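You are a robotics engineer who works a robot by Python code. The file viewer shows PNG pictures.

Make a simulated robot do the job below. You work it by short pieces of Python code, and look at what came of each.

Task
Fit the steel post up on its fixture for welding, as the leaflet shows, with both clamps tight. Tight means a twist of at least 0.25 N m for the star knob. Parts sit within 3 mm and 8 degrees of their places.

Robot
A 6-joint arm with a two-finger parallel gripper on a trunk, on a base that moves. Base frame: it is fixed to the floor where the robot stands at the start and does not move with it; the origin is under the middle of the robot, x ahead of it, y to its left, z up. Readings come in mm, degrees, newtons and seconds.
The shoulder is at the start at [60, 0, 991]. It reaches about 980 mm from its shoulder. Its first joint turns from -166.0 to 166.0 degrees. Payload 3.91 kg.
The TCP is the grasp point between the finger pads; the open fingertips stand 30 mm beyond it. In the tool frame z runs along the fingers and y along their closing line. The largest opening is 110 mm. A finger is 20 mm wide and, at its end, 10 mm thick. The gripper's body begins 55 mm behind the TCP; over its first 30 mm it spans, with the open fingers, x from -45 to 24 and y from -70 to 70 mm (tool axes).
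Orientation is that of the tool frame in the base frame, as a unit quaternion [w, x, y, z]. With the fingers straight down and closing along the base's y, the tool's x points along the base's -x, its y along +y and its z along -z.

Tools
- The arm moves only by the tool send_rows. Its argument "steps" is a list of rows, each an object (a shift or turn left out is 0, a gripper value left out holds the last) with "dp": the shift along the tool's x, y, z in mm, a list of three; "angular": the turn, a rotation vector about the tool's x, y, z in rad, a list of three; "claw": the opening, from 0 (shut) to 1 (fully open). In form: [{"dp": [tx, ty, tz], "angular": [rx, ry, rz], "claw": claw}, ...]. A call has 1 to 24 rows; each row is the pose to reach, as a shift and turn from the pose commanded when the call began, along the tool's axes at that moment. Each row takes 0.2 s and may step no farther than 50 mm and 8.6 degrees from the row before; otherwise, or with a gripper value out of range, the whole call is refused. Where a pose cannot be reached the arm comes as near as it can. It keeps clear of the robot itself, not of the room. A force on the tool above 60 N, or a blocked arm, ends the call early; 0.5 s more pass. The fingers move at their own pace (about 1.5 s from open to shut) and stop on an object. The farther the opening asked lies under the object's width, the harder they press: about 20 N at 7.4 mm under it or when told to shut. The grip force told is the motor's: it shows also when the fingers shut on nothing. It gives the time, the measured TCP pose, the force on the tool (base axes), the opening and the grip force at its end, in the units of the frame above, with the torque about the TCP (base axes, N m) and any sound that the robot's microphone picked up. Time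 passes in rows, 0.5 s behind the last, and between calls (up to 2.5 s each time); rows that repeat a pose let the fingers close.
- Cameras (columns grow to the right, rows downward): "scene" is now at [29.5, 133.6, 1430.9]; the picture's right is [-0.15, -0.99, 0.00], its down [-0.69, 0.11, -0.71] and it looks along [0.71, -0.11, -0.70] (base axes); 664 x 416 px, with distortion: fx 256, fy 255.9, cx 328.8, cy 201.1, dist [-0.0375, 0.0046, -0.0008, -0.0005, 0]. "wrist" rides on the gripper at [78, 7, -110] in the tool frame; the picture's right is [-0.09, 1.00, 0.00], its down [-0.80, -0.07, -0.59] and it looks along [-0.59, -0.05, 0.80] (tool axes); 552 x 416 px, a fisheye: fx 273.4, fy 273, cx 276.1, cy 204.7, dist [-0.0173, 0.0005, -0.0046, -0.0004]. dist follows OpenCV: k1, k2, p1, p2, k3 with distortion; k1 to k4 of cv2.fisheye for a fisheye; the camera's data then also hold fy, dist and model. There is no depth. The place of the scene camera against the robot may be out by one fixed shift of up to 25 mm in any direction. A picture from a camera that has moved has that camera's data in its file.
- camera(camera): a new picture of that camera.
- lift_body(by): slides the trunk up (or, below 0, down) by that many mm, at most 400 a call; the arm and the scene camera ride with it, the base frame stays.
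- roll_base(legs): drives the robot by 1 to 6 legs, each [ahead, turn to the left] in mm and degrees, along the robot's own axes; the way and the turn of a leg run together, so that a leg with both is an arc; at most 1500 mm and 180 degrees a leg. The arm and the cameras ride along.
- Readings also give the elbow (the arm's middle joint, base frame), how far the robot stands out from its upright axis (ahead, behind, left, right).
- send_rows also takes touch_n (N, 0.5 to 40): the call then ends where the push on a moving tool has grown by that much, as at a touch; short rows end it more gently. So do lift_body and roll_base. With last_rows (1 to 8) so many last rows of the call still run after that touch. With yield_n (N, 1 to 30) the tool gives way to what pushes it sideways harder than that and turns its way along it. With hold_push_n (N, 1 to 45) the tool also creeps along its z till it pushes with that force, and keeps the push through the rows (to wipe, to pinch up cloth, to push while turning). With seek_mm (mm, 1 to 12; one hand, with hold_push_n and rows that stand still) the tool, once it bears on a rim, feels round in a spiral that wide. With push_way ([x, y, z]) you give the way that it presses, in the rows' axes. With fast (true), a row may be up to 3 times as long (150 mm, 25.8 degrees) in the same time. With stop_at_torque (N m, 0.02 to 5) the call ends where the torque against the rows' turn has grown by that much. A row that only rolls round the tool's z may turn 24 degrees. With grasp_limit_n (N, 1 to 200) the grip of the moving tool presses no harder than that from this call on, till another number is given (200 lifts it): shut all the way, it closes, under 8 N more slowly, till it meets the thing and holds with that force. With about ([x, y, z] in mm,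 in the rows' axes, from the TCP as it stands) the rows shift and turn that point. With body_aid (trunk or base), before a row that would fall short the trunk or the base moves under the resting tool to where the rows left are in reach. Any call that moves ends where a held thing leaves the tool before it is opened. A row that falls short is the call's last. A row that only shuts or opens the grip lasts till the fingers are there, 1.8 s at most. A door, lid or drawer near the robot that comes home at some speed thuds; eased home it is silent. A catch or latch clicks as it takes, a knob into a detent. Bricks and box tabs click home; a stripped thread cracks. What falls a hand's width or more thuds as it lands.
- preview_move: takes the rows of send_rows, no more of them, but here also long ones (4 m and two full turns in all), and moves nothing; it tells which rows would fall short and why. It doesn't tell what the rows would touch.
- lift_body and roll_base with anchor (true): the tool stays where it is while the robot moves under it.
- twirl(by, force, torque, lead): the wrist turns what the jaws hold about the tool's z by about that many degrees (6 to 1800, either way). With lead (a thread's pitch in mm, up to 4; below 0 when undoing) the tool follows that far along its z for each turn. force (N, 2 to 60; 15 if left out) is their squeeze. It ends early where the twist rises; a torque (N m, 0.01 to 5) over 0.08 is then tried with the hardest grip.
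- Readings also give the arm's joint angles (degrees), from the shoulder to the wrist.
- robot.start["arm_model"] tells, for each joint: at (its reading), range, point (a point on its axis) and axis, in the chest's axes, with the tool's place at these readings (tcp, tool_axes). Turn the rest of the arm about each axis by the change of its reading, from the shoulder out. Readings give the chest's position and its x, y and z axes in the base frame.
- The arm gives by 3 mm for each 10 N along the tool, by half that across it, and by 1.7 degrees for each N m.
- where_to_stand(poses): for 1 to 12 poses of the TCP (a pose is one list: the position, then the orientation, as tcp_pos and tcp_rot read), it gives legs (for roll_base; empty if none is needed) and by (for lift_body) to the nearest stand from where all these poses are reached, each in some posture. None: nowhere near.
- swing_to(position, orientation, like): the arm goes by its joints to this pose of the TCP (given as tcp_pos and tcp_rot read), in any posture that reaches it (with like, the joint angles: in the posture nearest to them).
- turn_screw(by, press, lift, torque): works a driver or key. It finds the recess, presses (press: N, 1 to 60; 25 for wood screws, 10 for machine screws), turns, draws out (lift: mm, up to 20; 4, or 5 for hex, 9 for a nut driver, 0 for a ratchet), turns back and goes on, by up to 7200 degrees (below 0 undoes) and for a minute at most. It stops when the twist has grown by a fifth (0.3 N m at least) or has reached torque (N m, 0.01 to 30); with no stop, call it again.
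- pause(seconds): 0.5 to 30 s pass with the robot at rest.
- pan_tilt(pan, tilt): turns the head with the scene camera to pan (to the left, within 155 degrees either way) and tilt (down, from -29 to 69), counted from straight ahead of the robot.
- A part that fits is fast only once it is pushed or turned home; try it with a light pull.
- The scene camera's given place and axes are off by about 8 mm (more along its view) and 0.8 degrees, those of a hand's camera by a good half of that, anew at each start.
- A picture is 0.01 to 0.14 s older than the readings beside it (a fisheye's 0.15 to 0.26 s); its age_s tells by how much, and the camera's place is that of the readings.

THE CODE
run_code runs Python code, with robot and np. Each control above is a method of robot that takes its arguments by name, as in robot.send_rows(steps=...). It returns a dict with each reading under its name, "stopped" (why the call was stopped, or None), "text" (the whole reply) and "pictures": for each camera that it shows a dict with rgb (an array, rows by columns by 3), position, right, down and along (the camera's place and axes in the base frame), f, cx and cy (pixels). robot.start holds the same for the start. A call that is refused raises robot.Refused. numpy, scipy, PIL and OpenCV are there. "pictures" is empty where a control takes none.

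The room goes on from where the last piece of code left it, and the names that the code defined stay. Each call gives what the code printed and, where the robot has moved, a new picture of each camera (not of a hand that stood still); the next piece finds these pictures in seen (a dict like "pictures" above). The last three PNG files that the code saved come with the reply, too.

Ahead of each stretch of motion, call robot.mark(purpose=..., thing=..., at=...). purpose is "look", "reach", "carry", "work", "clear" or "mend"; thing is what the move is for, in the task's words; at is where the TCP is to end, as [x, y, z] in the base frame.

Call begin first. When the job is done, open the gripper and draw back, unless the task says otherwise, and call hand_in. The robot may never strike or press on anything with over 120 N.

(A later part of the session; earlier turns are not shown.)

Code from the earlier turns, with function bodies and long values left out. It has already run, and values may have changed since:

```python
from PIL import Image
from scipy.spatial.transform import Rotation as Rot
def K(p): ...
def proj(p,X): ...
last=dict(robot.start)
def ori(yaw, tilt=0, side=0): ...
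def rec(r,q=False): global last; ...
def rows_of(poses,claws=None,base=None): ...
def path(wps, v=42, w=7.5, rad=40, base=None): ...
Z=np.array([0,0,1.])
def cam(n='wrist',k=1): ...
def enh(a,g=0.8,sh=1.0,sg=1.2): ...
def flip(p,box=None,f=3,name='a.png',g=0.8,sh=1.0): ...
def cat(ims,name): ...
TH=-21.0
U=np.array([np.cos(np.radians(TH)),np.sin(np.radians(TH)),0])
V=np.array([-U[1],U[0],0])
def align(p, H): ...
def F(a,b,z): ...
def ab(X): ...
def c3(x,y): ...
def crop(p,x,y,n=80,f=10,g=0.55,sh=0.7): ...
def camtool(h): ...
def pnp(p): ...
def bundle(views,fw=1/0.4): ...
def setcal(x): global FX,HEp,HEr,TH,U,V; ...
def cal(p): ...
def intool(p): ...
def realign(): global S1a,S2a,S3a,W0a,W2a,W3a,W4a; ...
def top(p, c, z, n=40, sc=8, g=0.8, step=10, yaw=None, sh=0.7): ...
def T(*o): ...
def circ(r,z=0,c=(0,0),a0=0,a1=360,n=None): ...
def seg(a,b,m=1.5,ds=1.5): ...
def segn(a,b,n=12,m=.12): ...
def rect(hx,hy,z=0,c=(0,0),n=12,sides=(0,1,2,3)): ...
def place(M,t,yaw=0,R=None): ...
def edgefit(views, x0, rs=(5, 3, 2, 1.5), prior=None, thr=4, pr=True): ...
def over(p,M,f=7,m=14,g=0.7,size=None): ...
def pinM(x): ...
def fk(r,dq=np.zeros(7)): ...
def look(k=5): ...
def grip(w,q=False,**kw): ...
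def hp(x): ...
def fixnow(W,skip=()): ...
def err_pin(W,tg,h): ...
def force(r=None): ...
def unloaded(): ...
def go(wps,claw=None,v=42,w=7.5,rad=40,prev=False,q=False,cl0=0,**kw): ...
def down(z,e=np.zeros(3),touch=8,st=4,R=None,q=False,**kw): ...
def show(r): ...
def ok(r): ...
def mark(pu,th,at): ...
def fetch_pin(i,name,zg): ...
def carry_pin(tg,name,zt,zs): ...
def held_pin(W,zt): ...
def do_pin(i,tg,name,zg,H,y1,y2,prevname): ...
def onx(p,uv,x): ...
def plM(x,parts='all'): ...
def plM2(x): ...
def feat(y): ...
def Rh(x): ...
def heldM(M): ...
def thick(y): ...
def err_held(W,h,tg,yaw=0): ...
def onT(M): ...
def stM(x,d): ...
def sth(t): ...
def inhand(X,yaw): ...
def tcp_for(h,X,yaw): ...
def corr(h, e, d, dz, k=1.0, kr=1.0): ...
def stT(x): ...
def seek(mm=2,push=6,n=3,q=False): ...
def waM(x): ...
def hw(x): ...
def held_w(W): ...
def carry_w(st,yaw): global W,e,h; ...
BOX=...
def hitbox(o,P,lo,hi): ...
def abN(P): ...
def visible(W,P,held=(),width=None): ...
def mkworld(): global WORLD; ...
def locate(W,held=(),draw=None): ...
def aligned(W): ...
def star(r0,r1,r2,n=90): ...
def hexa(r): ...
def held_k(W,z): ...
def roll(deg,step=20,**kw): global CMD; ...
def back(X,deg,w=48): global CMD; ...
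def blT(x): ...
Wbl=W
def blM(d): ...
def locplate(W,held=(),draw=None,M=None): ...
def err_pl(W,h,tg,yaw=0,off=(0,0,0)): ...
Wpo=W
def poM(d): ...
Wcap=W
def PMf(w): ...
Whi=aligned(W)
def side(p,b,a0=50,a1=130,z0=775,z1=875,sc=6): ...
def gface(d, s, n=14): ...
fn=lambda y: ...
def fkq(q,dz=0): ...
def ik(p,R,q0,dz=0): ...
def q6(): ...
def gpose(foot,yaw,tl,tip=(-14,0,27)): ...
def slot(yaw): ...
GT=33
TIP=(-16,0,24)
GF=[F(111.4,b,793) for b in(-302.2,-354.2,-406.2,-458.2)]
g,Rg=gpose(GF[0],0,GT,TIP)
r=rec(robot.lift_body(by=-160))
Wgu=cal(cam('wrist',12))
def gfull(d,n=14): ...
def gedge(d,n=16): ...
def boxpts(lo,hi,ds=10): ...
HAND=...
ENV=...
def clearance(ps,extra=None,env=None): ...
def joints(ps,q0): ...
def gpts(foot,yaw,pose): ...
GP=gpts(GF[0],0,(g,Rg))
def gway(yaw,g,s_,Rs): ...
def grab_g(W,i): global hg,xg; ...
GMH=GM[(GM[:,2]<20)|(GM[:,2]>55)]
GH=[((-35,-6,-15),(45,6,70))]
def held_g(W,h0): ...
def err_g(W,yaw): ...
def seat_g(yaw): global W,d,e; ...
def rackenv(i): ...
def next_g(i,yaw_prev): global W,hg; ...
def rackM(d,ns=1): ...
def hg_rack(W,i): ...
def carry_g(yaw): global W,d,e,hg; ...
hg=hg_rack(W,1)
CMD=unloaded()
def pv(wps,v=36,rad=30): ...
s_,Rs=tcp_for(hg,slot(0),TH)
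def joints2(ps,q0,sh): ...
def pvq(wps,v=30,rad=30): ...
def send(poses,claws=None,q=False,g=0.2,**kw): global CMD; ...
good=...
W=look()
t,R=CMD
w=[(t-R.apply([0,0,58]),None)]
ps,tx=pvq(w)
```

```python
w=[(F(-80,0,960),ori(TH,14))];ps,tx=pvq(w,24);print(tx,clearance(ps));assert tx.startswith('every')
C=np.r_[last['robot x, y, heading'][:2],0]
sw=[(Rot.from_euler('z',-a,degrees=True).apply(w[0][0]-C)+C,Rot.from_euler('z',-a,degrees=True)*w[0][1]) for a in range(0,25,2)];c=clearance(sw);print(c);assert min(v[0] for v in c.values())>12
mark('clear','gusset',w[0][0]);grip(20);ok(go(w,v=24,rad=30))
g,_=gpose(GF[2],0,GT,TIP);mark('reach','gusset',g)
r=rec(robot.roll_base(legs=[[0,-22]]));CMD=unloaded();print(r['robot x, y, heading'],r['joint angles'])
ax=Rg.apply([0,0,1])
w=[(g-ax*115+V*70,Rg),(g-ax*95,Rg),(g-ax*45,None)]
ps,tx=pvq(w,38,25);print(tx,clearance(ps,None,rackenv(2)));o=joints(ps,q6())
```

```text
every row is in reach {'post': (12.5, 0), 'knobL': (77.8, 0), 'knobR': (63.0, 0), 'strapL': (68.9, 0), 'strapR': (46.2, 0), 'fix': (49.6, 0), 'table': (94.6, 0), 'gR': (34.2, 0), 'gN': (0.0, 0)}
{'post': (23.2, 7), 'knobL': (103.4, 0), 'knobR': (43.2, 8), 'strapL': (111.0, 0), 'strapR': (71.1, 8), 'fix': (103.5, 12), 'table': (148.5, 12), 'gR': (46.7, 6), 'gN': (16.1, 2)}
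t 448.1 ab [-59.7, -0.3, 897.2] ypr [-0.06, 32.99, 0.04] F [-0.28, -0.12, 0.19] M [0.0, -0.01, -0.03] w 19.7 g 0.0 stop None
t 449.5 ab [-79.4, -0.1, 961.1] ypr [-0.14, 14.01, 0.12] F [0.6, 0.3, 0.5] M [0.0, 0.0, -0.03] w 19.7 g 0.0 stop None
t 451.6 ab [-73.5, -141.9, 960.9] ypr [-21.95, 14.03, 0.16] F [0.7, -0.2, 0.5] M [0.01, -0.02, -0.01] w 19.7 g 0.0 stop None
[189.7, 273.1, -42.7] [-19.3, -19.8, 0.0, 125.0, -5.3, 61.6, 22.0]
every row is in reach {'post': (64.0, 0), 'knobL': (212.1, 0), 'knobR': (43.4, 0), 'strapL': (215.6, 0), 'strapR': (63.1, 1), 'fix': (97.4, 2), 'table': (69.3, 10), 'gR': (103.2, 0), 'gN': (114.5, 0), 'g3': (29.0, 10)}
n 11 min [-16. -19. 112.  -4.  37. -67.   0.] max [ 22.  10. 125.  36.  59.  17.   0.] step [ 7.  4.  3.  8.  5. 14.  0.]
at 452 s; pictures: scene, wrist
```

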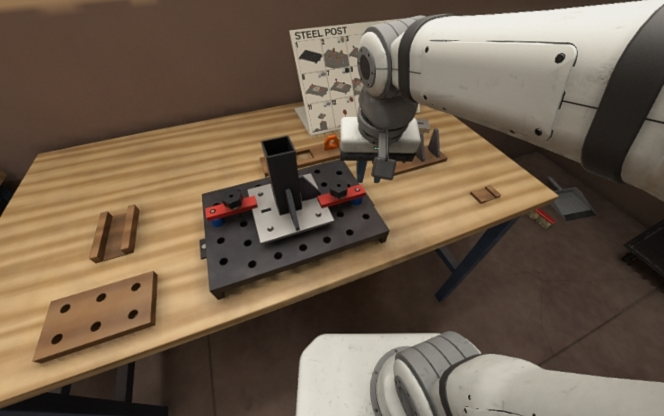

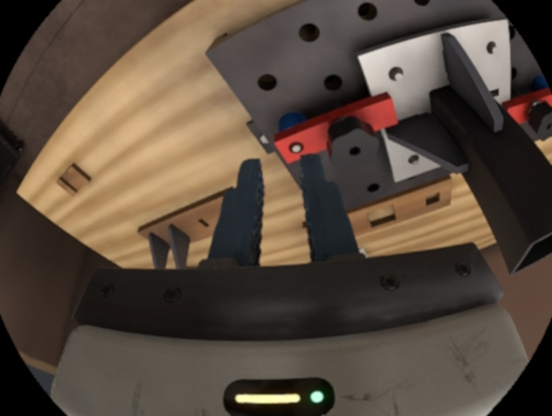

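```python
ok(go(w,v=38,rad=25,claw=26))
W=look();grab_g(W,2);W=look();hg=hg_rack(W,2)
s3,R3=tcp_for(hg,slot(-90),TH-90)
wL=[(CMD[0]+Z*60,None),(F(30,-130,1085),ori(TH-40,25)),(F(5,85,1090),ori(TH-85,GT-3)),(s3+V*16+Z*82,R3),(s3+V*6+Z*24,None)]
ps,tx=pvq(wL,38,35);print(len(ps),tx,clearance(ps,GP,rackenv(2)));o=joints(ps,q6())
```

```text
t 454.3 ab [54.8, -408.1, 879.6] ypr [0.1, 33.12, -0.1] F [0.8, -0.6, -0.6] M [-0.03, 0.01, -0.01] w 25.5 g 0.1 stop None
fit [ 112.09 -406.31  793.17   -0.  ] n [61] med 0.06
move [ 24.02  -7.83 -37.67] [ 0.13  0.08 -0.05]
t 456.0 ab [81.4, -405.4, 842.5] ypr [0.1, 33.12, -0.1] F [-0.5, 0.1, -1.0] M [0.02, 0.0, 0.01] w 25.5 g 0.0 stop None
t 456.8 ab [81.6, -405.5, 842.5] ypr [0.1, 33.12, -0.1] F [0.14, -0.07, 0.05] M [0.03, -0.01, 0.03] w 7.7 g 20.1 stop None
[ 1.38 -0.8  58.   -0.06 33.12  0.05]
fit [1.67 0.44 0.39] n [288, 68] med 0.13
in hand [ 0.44 -0.35 59.07 -0.06 33.12  0.05]
23 every row is in reach {'post': (5.7, 22), 'knobL': (6.2, 21), 'knobR': (114.7, 22), 'strapL': (8.0, 22), 'strapR': (92.6, 22), 'fix': (38.4, 22), 'table': (19.8, 0), 'gR': (56.7, 22), 'gN': (34.7, 22), 'g3': (25.1, 0)}
n 23 min [-59.  -9.  79. -28.  35. -66.   0.] max [ 18.  14. 111.  37. 106. 133.   0.] step [ 7.  4.  6.  8.  7. 14.  0.]
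at 457 s; pictures: scene, wrist
```

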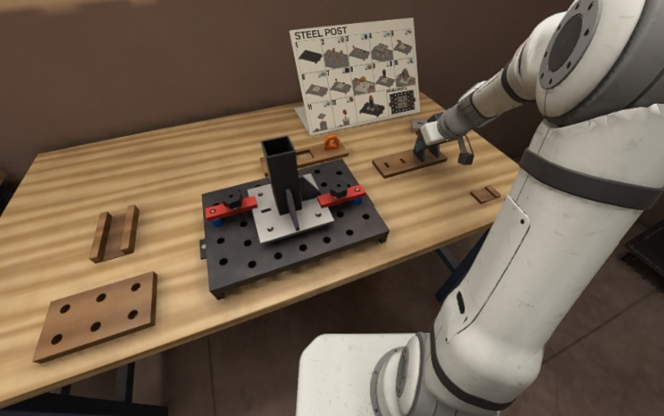

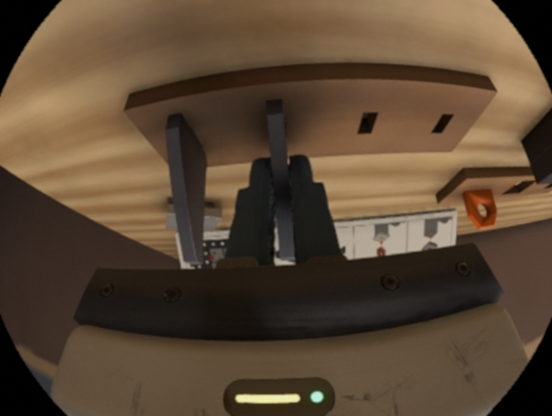

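```python
wL=[(CMD[0]+Z*60,None),(F(30,-130,1092),ori(TH-40,25)),(F(3,92,1098),ori(TH-85,GT-3)),(s3+V*16+Z*82,R3),(s3+V*6+Z*24,None)]
ps,tx=pvq(wL,38,30);pc=[clearance([p],GP)['post'][0] for p in ps];print(len(ps),tx,pc);assert tx.startswith('every') and min(pc[:-3])>14
mark('carry','gusset',s3)
ok(go(wL,v=38,rad=30))
W=look();held_g(W,hg);locplate(W,GH,'a.png');e,d=err_g(W,-90);assert np.hypot(*e[:2])<11
seat_g(-90)
```

```text
23 every row is in reach [299.1, 296.2, 270.5, 234.6, 201.0, 170.2, 145.0, 128.5, 112.3, 110.0, 102.8, 75.7, 47.7, 36.9, 36.0, 37.3, 50.0, 39.7, 25.7, 18.7, 12.4, 7.9, 5.7]
t 462.4 ab [-1.7, 61.8, 921.2] ypr [-89.98, 32.97, -0.08] F [0.2, 0.8, -1.4] M [-0.01, 0.01, -0.01] w 7.7 g 20.6 stop None
fit [ 0.82 -0.09 58.56 -0.   33.12  0.  ] n [39] med 0.01
plate 107 [-0.8  -1.71 -1.06 -0.13]
err ab [  0.33  -5.82 -23.87] part yaw,pitch,roll [ 0.16  0.16 -0.07]
err ab [  0.33  -5.82 -23.87] part yaw,pitch,roll [ 0.16  0.16 -0.07]
t 464.2 ab [-0.5, 57.6, 910.5] ypr [-89.98, 32.97, -0.08] F [0.8, 0.0, -1.8] M [0.05, 0.0, 0.0] w 7.7 g 20.3 stop None
plate 106 [-0.41  0.33 -0.92 -0.12]
err ab [ -0.53   0.46 -12.93] part yaw,pitch,roll [ 0.16  0.16 -0.07]
t 467.2 ab [-0.5, 58.3, 899.0] ypr [-90.1, 33.14, -0.01] F [-0.3, -0.2, 1.7] M [-0.03, 0.03, -0.01] w 7.7 g 20.3 stop stopped in row 8: the force on the tool changed by as much as was asked; the commanded pose now lies on the row's line, as far along as the tool got
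   > stopped in row 8: the force on the tool changed by as much as was asked; the commanded pose now lies on the row's line, as far along as the tool got
plate 88 [-0.21  0.71  0.39 -0.13]
err ab [-0.23  0.39 -0.05] part yaw,pitch,roll [ 0.09 -0.02 -0.01]
fit [ 0.75 -0.15 58.62 -0.   33.12  0.  ] n [39] med 0.01
t 467.7 ab [-0.6, 58.2, 899.0] ypr [-90.1, 33.14, -0.01] F [0.24, -0.34, 0.65] M [-0.06, 0.04, 0.02] w 7.7 g 20.7 stop None
at 468 s; pictures: scene, wrist, a.png
```

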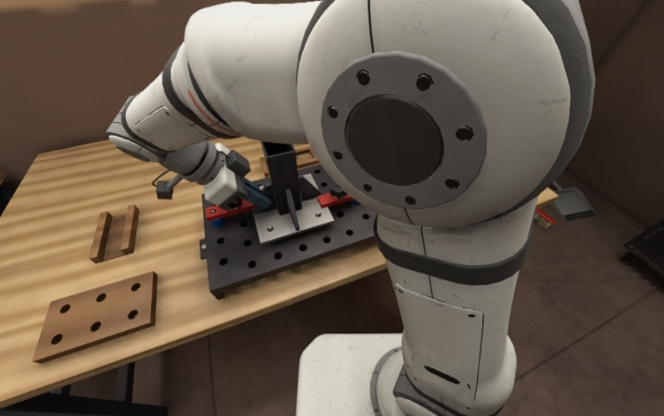

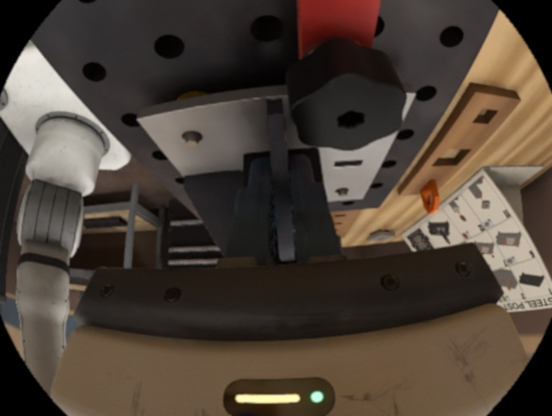

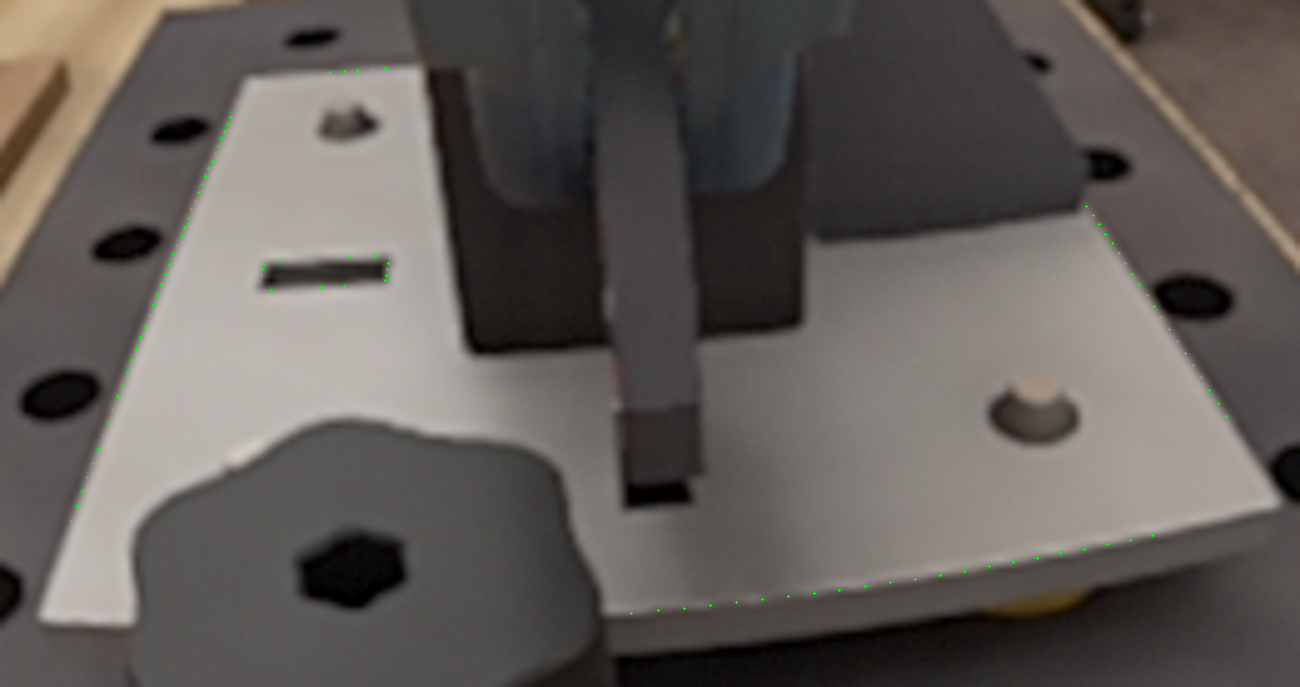

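```python
BOX.append(((-6,26,849),(4,73,920)));ENV['gL']=((-5,26,849),(3,50,919))
t,R=CMD;g,_=gpose(GF[3],0,GT,TIP)
w=[(t-R.apply([0,0,55]),None),(F(3,85,1062),ori(TH-80,GT-5)),(F(25,-130,1060),ori(TH-38,25)),(g-ax*100,Rg),(g-ax*42,None)]
ps,tx=pvq(w,42,30);pc=[clearance([p])['post'][0] for p in ps];print(len(ps),tx,pc);assert tx.startswith('every') and min(pc)>14
mark('clear','gusset',w[0][0]);grip(20);mark('reach','gusset',g)
ok(go(w,v=42,rad=30,claw=26,cl0=3))
W=look();grab_g(W,3);W=look();hg=hg_rack(W,3);Wcap2=W
s2,R2=tcp_for(hg,slot(180),TH+180)
wF=[(CMD[0]+Z*60,None),(F(95,-220,975),ori(TH+80,GT-3)),(F(112,-55,960),ori(TH+152,GT-2)),(s2+U*16+Z*55,R2),(s2+U*6+Z*24,None)]
ps,tx=pvq(wF,36,30);print(len(ps),tx,clearance(ps,GP),[clearance([p],GP)['post'][0] for p in ps]);o=joints(ps,q6())
def leafclear(ps,extra=None):
    P=HAND if extra is None else np.vstack([HAND,extra]);Q=np.vstack([abN(p+R.apply(P)) for p,R in ps]);Q=Q[Q[:,1]<-120]
    return ((315+(np.minimum(Q[:,2],1060)-780)*.541)-Q[:,0]).min()
print('leaflet',leafclear(ps))
```

```text
22 every row is in reach [18.3, 34.3, 36.9, 35.7, 43.6, 33.2, 31.0, 30.6, 43.4, 71.5, 95.7, 98.0, 117.9, 138.8, 168.7, 204.1, 243.0, 284.3, 326.8, 350.8, 352.2, 352.2]
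t 468.2 ab [-0.5, 58.3, 898.7] ypr [-89.99, 33.12, -0.04] F [-0.44, -0.38, 0.18] M [0.01, 0.02, 0.01] w 19.5 g 0.1 stop None
t 473.1 ab [55.2, -458.8, 878.8] ypr [-0.01, 32.9, -0.11] F [-0.7, -0.7, -0.2] M [0.01, 0.0, 0.0] w 25.4 g 0.1 stop None
fit [ 109.24 -458.    795.81    0.  ] n [62] med 0.1
move [ 20.44  -7.25 -33.63] [ 0.02 -0.12  0.18]
t 474.8 ab [77.1, -457.9, 844.7] ypr [-0.01, 32.9, -0.11] F [0.1, 0.0, 0.6] M [0.0, -0.01, -0.01] w 25.4 g 0.0 stop None
t 475.6 ab [75.9, -457.7, 844.9] ypr [-0.01, 32.9, -0.11] F [0.16, -0.17, 0.06] M [-0.03, 0.02, -0.01] w 7.6 g 20.4 stop None
[-1.34 -0.17 59.33  0.09 32.9   0.14]
fit [-0.7   0.05  0.81] n [316] med 0.11
in hand [-1.49 -0.46 62.53  0.09 32.9   0.14]
29 every row is in reach {'post': (8.4, 28), 'knobL': (66.3, 28), 'knobR': (80.3, 28), 'strapL': (56.3, 28), 'strapR': (73.2, 28), 'fix': (40.4, 28), 'table': (20.7, 0), 'gR': (37.3, 28), 'gN': (60.5, 28), 'gL': (37.8, 28)} [351.6, 350.1, 340.4, 320.5, 301.5, 283.3, 264.7, 247.4, 231.5, 216.8, 203.4, 191.0, 179.9, 165.5, 149.7, 134.7, 120.4, 106.9, 94.5, 83.1, 73.2, 65.2, 58.5, 49.0, 38.0, 28.5, 19.3, 12.1, 8.4]
n 29 min [ -33.   13.   73.    6.   39. -169.    0.] max [ 23.  28. 105.  37. 110. -66.   0.] step [3. 2. 4. 3. 4. 5. 0.]
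leaflet 173.39214501961652
at 476 s; pictures: scene, wrist
```

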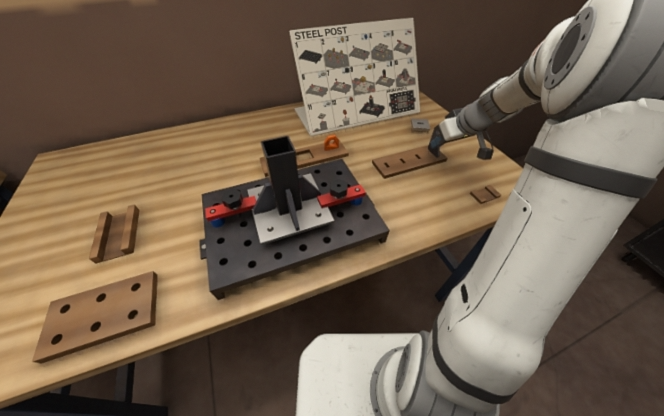

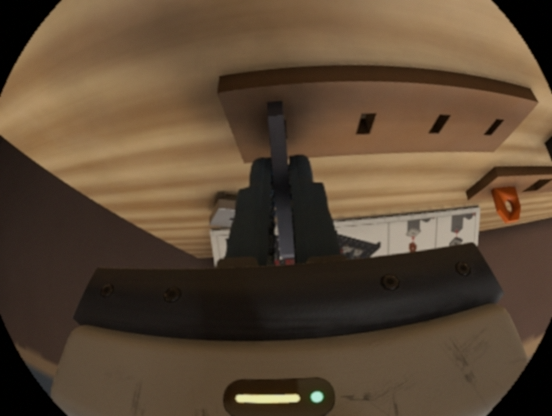

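```python
held_g(W,hg);over(intool(W),heldM(GMH)(hg),size=800,g=.55).save('b.png')
mark('carry','gusset',s2)
print(len(path(wF,42,8.5,30,CMD)))
ok(go(wF,v=40,w=8.3,rad=30))
W=look();held_g(W,hg);locplate(W,GH,'a.png');e,d=err_g(W,180);print(last['joint angles'])
```

```text
fit [-1.56 -0.3  62.96 -0.   32.9   0.  ] n [37] med 0.01
25
t 481.4 ab [78.1, -4.5, 955.0] ypr [178.32, 32.53, -0.19] F [-0.3, -0.8, -2.3] M [-0.01, -0.03, -0.03] w 7.6 g 19.8 stop None
t 482.5 ab [65.7, -1.8, 924.6] ypr [179.45, 33.07, 0.44] F [0.4, 0.0, -2.6] M [0.02, -0.06, 0.0] w 7.6 g 19.9 stop None
fit [-0.98 -0.04 62.18 -0.   32.9   0.  ] n [37] med 0.02
plate 66 [ 0.72 -0.88  0.25 -0.11]
err ab [ -4.19   0.73 -23.94] part yaw,pitch,roll [-0.14 -0.17  0.37]
[-32.8, 26.1, 0.0, 81.6, 6.3, 104.6, -168.3]
at 483 s; pictures: scene, wrist, b.png, a.png
```

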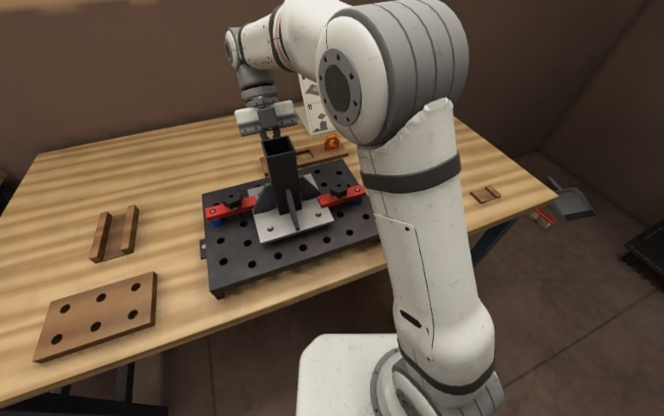

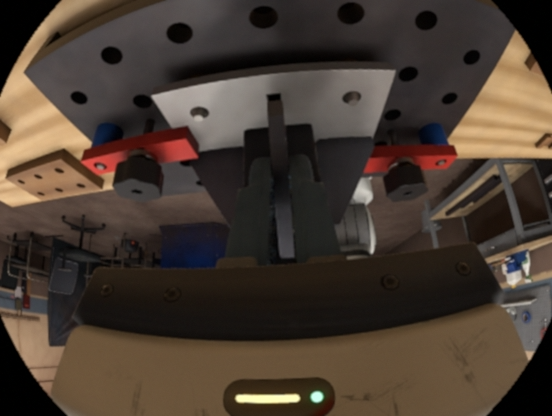

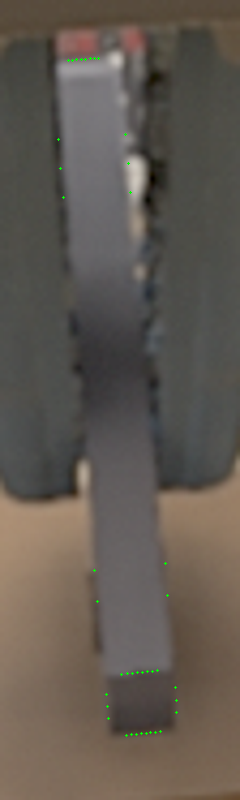

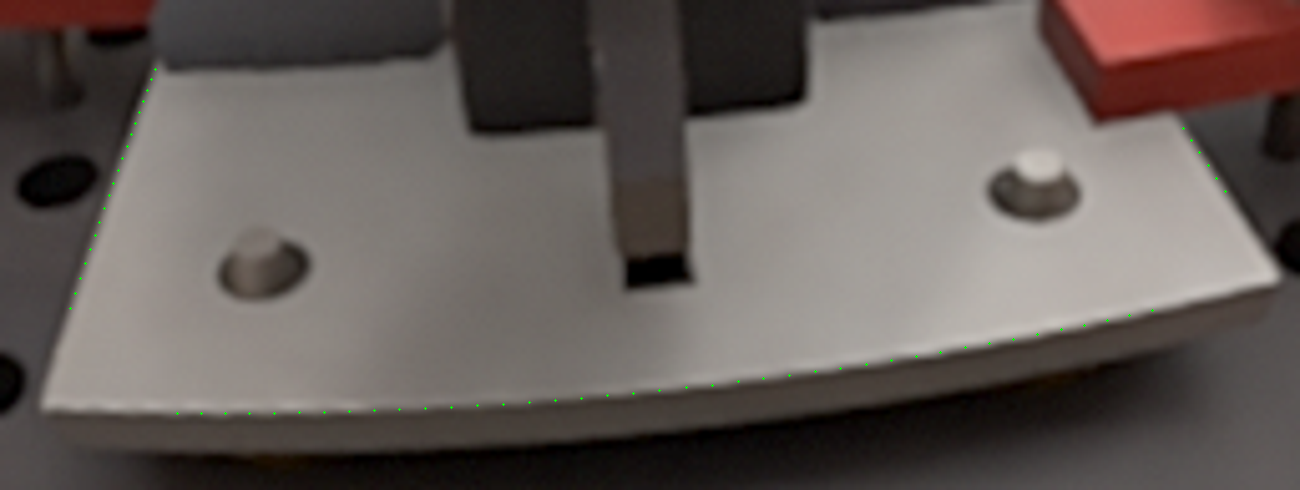

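```python
seat_g(180)
cC=F(229,-511,0)
cat([top(p,cC,798,45,5) for p in(Wcap,Whi,W0a)],'a.png')
flip(Wgu,(400,185,460,235),12,'b.png',g=.6)
```

```text
err ab [ -4.19   0.73 -23.94] part yaw,pitch,roll [-0.14 -0.17  0.37]
t 483.9 ab [61.6, -0.7, 913.1] ypr [180.37, 32.65, -0.15] F [-0.1, -0.1, -1.7] M [0.0, -0.03, 0.02] w 7.6 g 19.7 stop None
plate 62 [ 0.58 -0.02 -0.75  0.02]
err ab [ -0.93  -0.03 -13.04] part yaw,pitch,roll [ 0.33  0.25 -0.13]
t 487.0 ab [61.0, 1.0, 900.8] ypr [180.32, 33.12, -0.05] F [-0.1, 0.1, 0.2] M [0.0, 0.02, 0.0] w 7.6 g 20.2 stop stopped in row 9: the force on the tool changed by as much as was asked; the commanded pose now lies on the row's line, as far along as the tool got
   > stopped in row 9: the force on the tool changed by as much as was asked; the commanded pose now lies on the row's line, as far along as the tool got
plate 61 [0.35 1.05 0.16 0.  ]
err ab [ 0.07 -0.39 -0.15] part yaw,pitch,roll [ 0.35 -0.21 -0.04]
fit [-1.38  0.08 62.58 -0.   32.9   0.  ] n [40] med 0.0
t 487.5 ab [61.0, 1.0, 900.8] ypr [180.32, 33.12, -0.05] F [-0.21, 0.19, 0.87] M [0.03, 0.05, 0.02] w 7.6 g 20.3 stop None
at 487 s; pictures: scene, wrist, a.png, b.png
```

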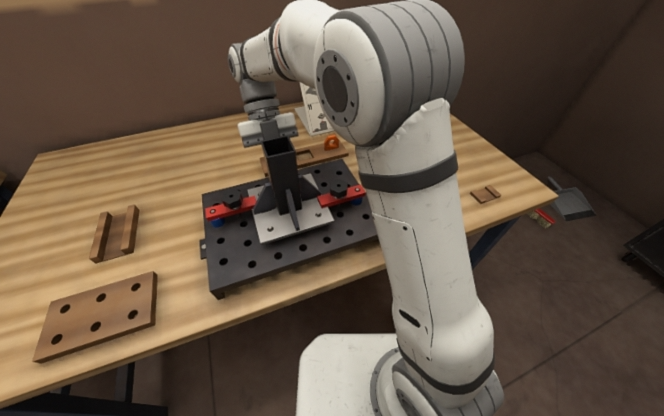

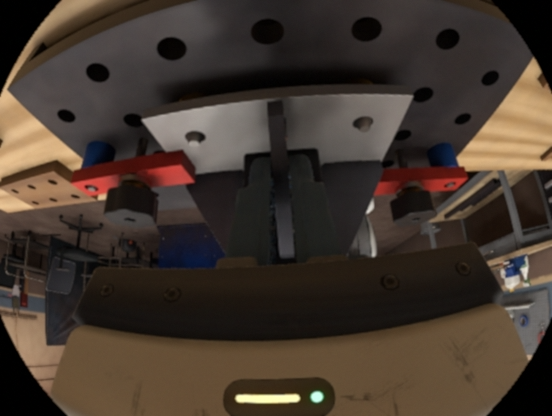

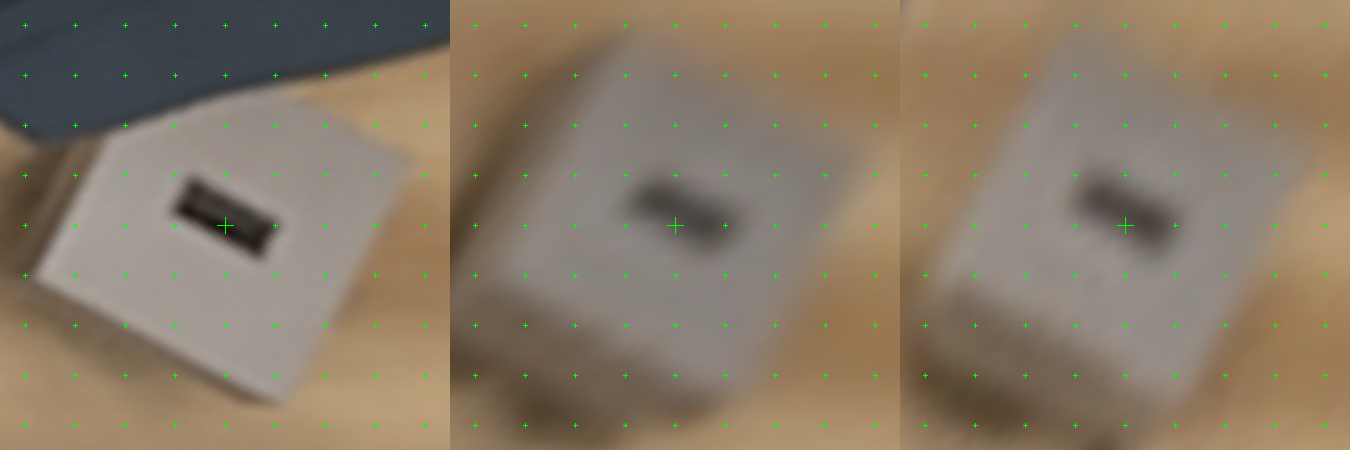

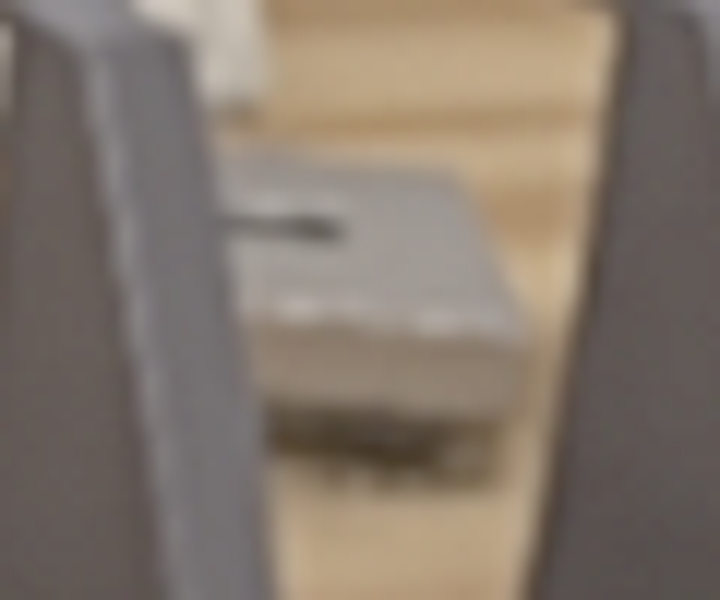

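```python
print(ENV);print(BOX)
S=cam('scene',5);Image.fromarray(S['rgb']).resize((1328,832),Image.BICUBIC).save('a.png')
```

```text
{'post': ((-26, -26, 848), (25, 25, 999)), 'knobL': ((4, 84, 862), (46, 126, 889)), 'knobR': ((-46, -126, 862), (-4, -84, 889)), 'strapL': ((11, 61, 848), (39, 164, 862)), 'strapR': ((-39, -164, 848), (-11, -61, 862)), 'fix': ((-130, -182, 780), (130, 182, 825)), 'table': ((-165, -680, 700), (540, 660, 780)), 'gR': ((-5, -50, 849), (3, -26, 919)), 'gN': ((-50, -4, 849), (-27, 4, 919)), 'gL': ((-5, 26, 849), (3, 50, 919))}
[((-76, -76, 840), (76, 76, 847.5)), ((10, 60, 846), (40, 166, 862)), ((-40, -166, 846), (-10, -60, 862)), ((9, 134, 825), (41, 166, 850)), ((-41, -166, 825), (-9, -134, 850)), ((19, 99, 850), (31, 111, 878)), ((-31, -111, 850), (-19, -99, 878)), ((4, 84, 862), (46, 126, 889)), ((-46, -126, 862), (-4, -84, 889)), ((-27, -26, 848.9), (25, 26, 1000)), ((-6, -73, 849), (4, -26, 920)), ((-74, -5, 849), (-27, 5, 920)), ((-6, 26, 849), (4, 73, 920))]
at 487 s; pictures: a.png
```

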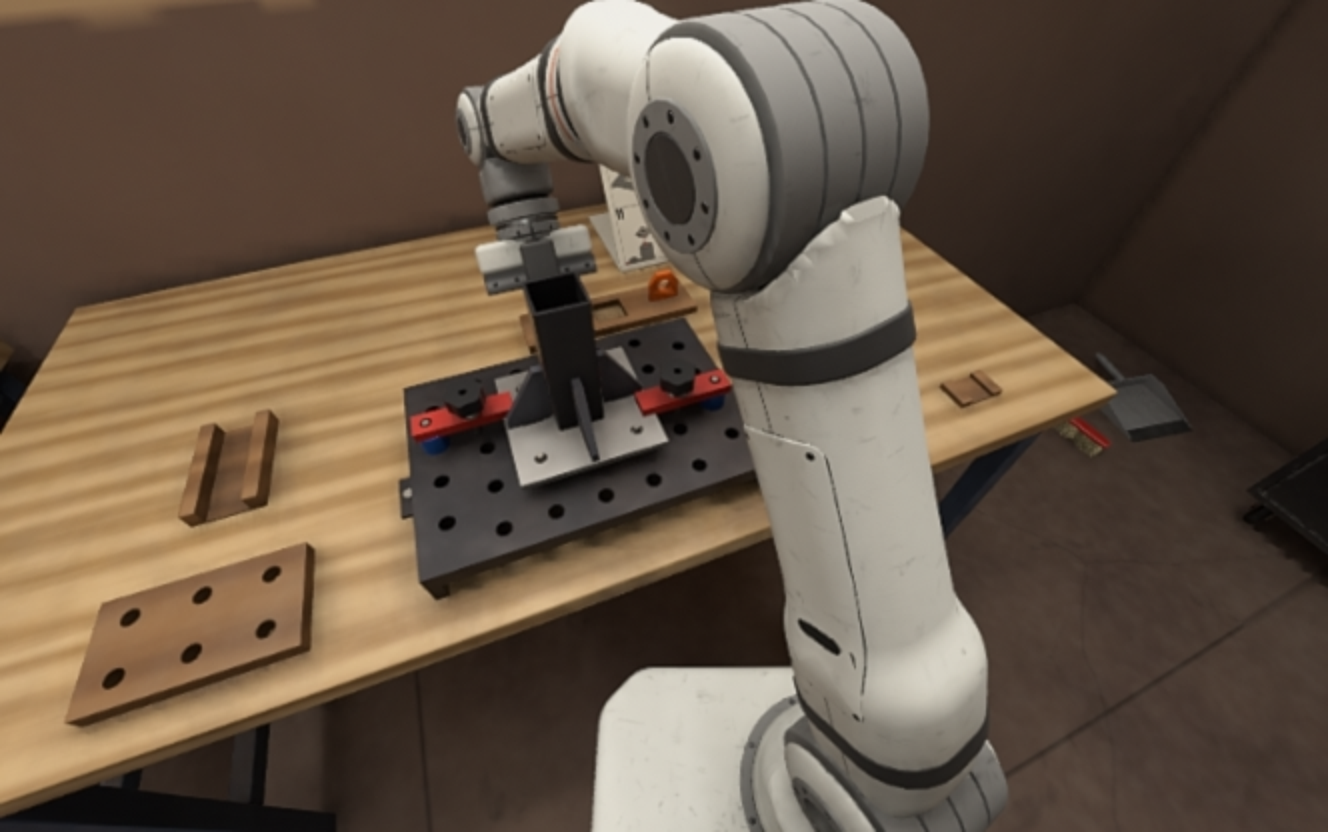

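```python
ims=[]
for nm in ['W0a','W2a','W3a','S1a','S3a','Wr','Wg1','Wk1','Wbl','Wpo','Wcap','Whi','Wgu']:
    p=globals()[nm]
    print(nm,np.round(ab(p['position'])),'cap',np.round(proj(p,F(230,-511,799))),'eye',np.round(proj(p,F(216,-185,812))))
def crop(p,X,r=40,size=420):
    M=np.array([X+r*np.array(d) for d in [(1,0,0),(-1,0,0),(0,1,0),(0,-1,0),(0,0,1),(0,0,-1)]]);u=proj(p,M);c=proj(p,X);h=int(np.ceil(abs(u-c).max()));c=np.round(c).astype(int).ravel()
    im=Image.fromarray(enh(p['rgb'],.7,.7)).crop((c[0]-h,c[1]-h,c[0]+h,c[1]+h)).resize((size,size),Image.BICUBIC)
    return im.rotate(180) if p['model']=='fisheye' else im
t,R=CMD;zb=R.apply([0,0,1])
wps=[(t-zb*45,R),(F(112,-55,965),ori(TH+152,26)),(F(95,-220,975),ori(TH+80,12)),(F(200,-480,900),ori(TH-28,12)),(F(222,-507,860),ori(TH-28,12))]
ps,tx=pvq(wps);print(tx);joints(ps,q6());print(clearance(ps),leafclear(ps))
```

```text
W0a [-235. -192. 1193.] cap [ 91. 228.] eye [221. 263.]
W2a [ -81. -354. 1159.] cap [171. 216.] eye [354. 230.]
W3a [ -12. -191. 1159.] cap [148. 227.] eye [320. 185.]
S1a [-544. -275. 1426.] cap [437. 188.] eye [350. 175.]
S3a [-420.   68. 1419.] cap [493. 181.] eye [404. 181.]
Wr [ -28. -181. 1012.] cap [ -8156. -10539.] eye [ 30. 100.]
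Wg1 [ -99. -114. 1015.] cap [ 44. 266.] eye [207. 299.]
Wk1 [-43.  77. 996.] cap [-56. 167.] eye [ 20. 216.]
Wbl [145.  -5. 965.] cap [-29. 210.] eye [ 69. 181.]
Wpo [ 202. -304. 1073.] cap [177. 185.] eye [377. -30.]
Wcap [ 202. -302. 1029.] cap [165. 207.] eye [395. -38.]
Whi [ -73.    5. 1140.] cap [ 66. 241.] eye [183. 236.]
Wgu [ -59. -298.  913.] cap [129. 213.] eye [393. 198.]
would fall short: row 20 (row 20: joint 5 at its end (1 is at the shoulder); short by 15.0 mm and 255.0 degrees; another posture of the arm reaches the last pose; with body_aid the robot looks for a place from which the rows are in reach)
n 33 min [ -33.   13.   54.    1.   67. -169.    0.] max [ 12.  45.  88.  14. 108.  -5.   0.] step [2. 3. 5. 2. 4. 7. 0.]
{'post': (18.5, 0), 'knobL': (64.1, 0), 'knobR': (81.5, 0), 'strapL': (49.7, 0), 'strapR': (75.9, 0), 'fix': (56.4, 0), 'table': (48.6, 32), 'gR': (41.5, 0), 'gN': (70.6, 0), 'gL': (41.0, 0)} 98.46572249115289
at 487 s; pictures: scene, wrist
```

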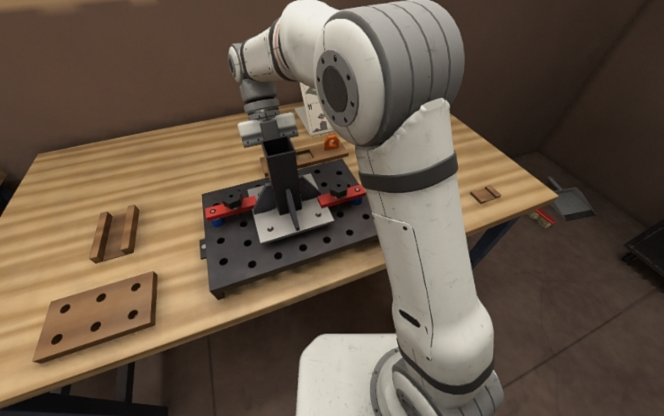

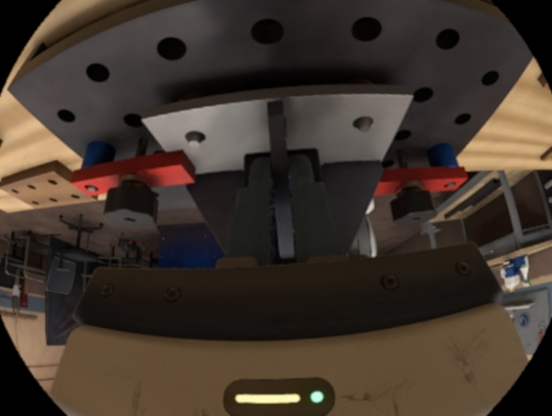

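```python
def pvu(wps,v=30,rad=30):
    ps=path(wps,v,7.5,rad,CMD);idx=np.unique(np.linspace(0,len(ps)-1,min(24,len(ps))).round().astype(int))
    rows=rows_of([ps[i] for i in idx],None,CMD);pv=np.zeros(3)
    for r in rows:
        a=np.array(r['angular']);n=np.linalg.norm(a)
        if n>1e-6:
            b=a*(1-2*np.pi/n)
            if np.linalg.norm(b-pv)<np.linalg.norm(a-pv):a=b
        r['angular']=[float(k) for k in a];pv=a
    return ps,robot.preview_move(steps=rows)['text']
print(pvu(wps)[1])
cat([crop(p,F(230,-511,795),45,400) for p in (Wcap,Wpo,Wgu,W2a)],'a.png')
cat([crop(p,F(216,-185,812),35,320) for p in (Wbl,Wgu,W3a,W2a,S)],'b.png')
```

```text
every row is in reach
at 487 s; pictures: scene, wrist, a.png, b.png
```

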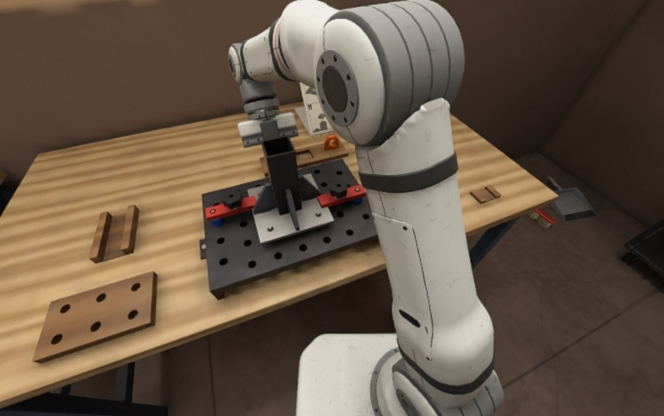

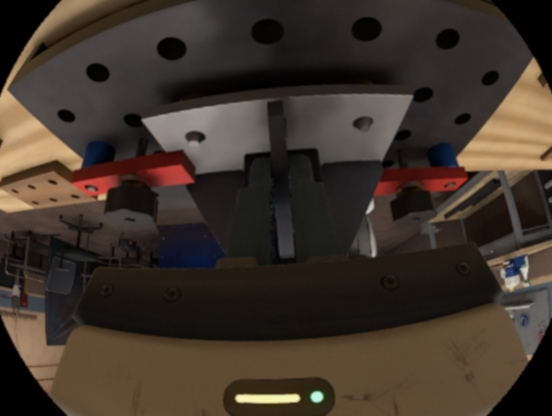

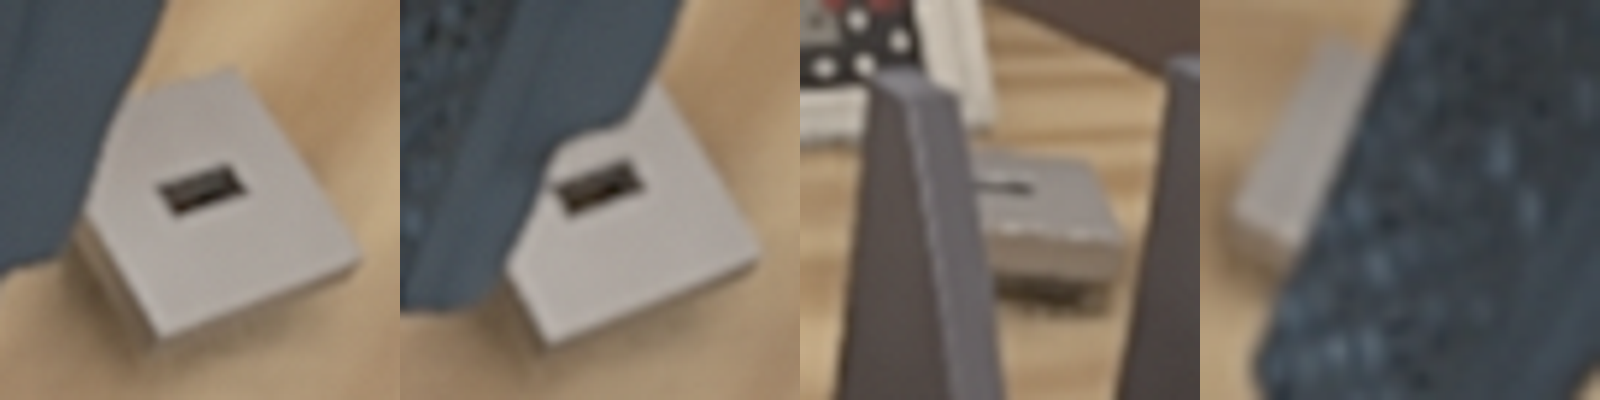

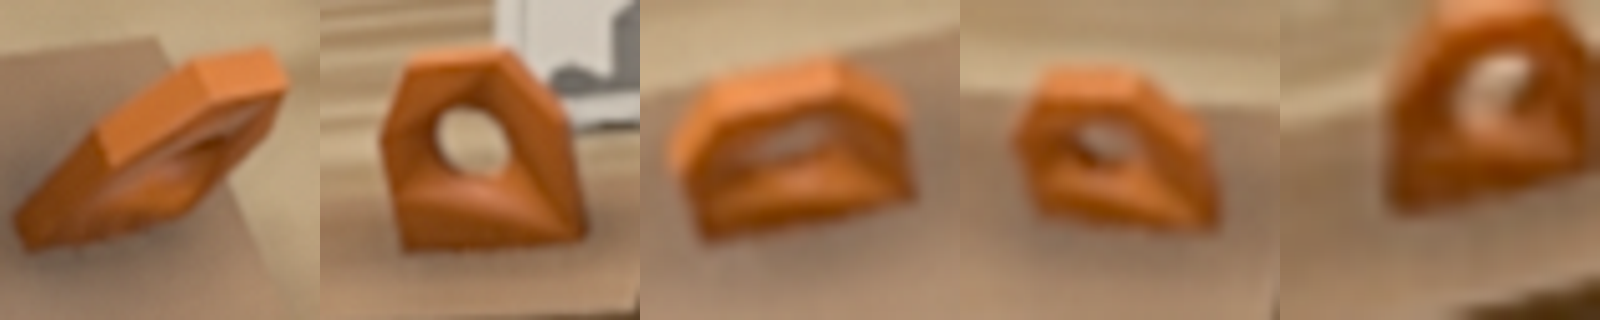

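```python
ENV['gF']=((25,-5,849),(50,5,919));BOX.append(((25,-5,849),(72,5,920)))
ENV['eye']=((210,-207,790),(222,-163,836))
for tl in (0,6,10):
    w1=wps[:3]+[(F(200,-480,900),ori(TH-28,tl)),(F(230,-511,814),ori(TH-28,tl))]
    w2=w1+[(F(225,-505,860),None),(F(30,-90,1060),ori(TH,tl)),(F(0,0,1060),None),(F(0,0,1024),None),(F(0,0,1060),None),(F(150,-130,1040),ori(TH,0)),(F(216,-185,835),None),(F(216,-185,900),None),(F(60,-50,1085),None),(F(0,0,1080),None)]
    print(tl,pvu(w1)[1]);ps,tx=pvu(w2);print(tx);joints(ps,q6())
```

```text
0 every row is in reach
every row is in reach
n 87 min [ -38.   -1.   33.    0.   69. -169.    0.] max [ 11.  58.  95.  14. 108.  17.   0.] step [4. 6. 9. 2. 4. 7. 0.]
6 every row is in reach
every row is in reach
n 87 min [ -39.   -4.   46.   -2.   70. -169.    0.] max [ 11.  52.  98.  14. 108.  18.   0.] step [4. 5. 7. 2. 4. 7. 0.]
10 every row is in reach
every row is in reach
n 87 min [ -39.   -6.   52.   -3.   66. -169.    0.] max [ 12.  49. 100.  14. 108.  19.   0.] step [4. 4. 6. 2. 4. 7. 0.]
at 487 s; pictures: scene, wrist
```

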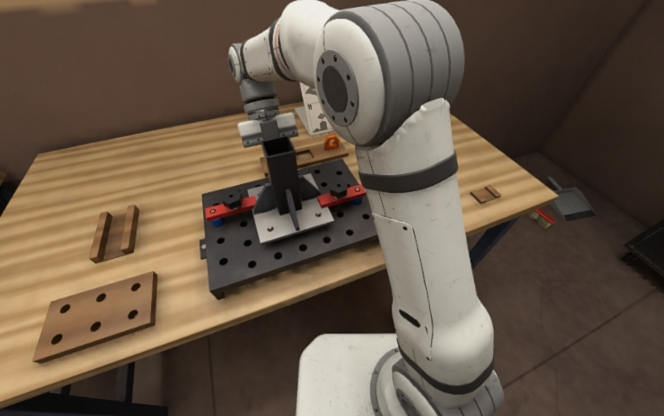

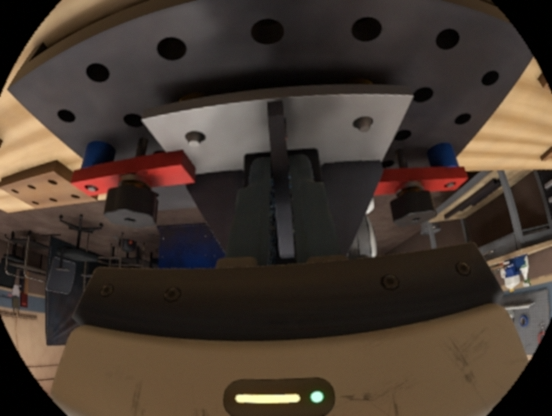

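```python
t,R=CMD;zb=R.apply([0,0,1])
wps=[(t-zb*45,R),(F(112,-55,965),ori(TH+152,26)),(F(115,-230,975),ori(TH+80,12)),(F(215,-490,900),ori(TH-22,2)),(F(230,-511,850),ori(TH-28,0))]
ps,tx=pvu(wps);print(tx,clearance(ps),leafclear(ps));assert tx.startswith('every')
mark('clear','gusset',wps[0][0]);grip(20)
ps=path(wps,34,7.3,20,CMD);print(len(ps),[np.round(ab(p)).tolist() for p,_ in ps[:8]])
ok(send(ps[:6],None,g=0))
mark('reach','cap',wps[-1][0])
rest=ps[6:]
for i in range(0,len(rest),22):
    ok(send(rest[i:i+22],[76/110]*len(rest[i:i+22]),g=0))
Wc1=look();flip(Wc1)
S=cam('scene',5);Image.fromarray(S['rgb']).resize((1328,832),Image.BICUBIC).save('b.png')
```

```text
every row is in reach {'post': (18.4, 0), 'knobL': (64.1, 0), 'knobR': (81.4, 0), 'strapL': (49.5, 0), 'strapR': (75.7, 0), 'fix': (56.2, 0), 'table': (40.0, 32), 'gR': (41.4, 0), 'gN': (70.5, 0), 'gL': (40.9, 0), 'gF': (0.0, 0), 'eye': (127.4, 17)} 77.68199111240648
t 488.0 ab [61.3, 1.0, 900.4] ypr [180.46, 33.01, -0.11] F [-0.31, -0.04, 0.53] M [0.02, 0.01, 0.0] w 19.7 g 0.2 stop None
33 [[69.0, 1.0, 913.0], [84.0, -1.0, 935.0], [92.0, -13.0, 945.0], [99.0, -27.0, 952.0], [105.0, -41.0, 958.0], [111.0, -55.0, 964.0], [112.0, -72.0, 966.0], [113.0, -89.0, 967.0]]
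t 489.7 ab [109.6, -57.4, 964.3] ypr [151.72, 25.75, -0.01] F [-0.9, 0.6, -0.4] M [-0.02, -0.03, 0.0] w 19.7 g 0.0 stop None
t 494.7 ab [196.1, -447.8, 912.3] ypr [-5.52, 3.68, 1.36] F [0.8, -0.6, 0.3] M [0.0, 0.01, 0.01] w 75.8 g 0.1 stop None
t 496.2 ab [227.4, -512.2, 850.4] ypr [-28.36, 0.37, 0.3] F [0.5, -0.8, 0.5] M [0.02, 0.01, 0.0] w 75.8 g 0.1 stop None
at 497 s; pictures: scene, wrist, a.png, b.png
```

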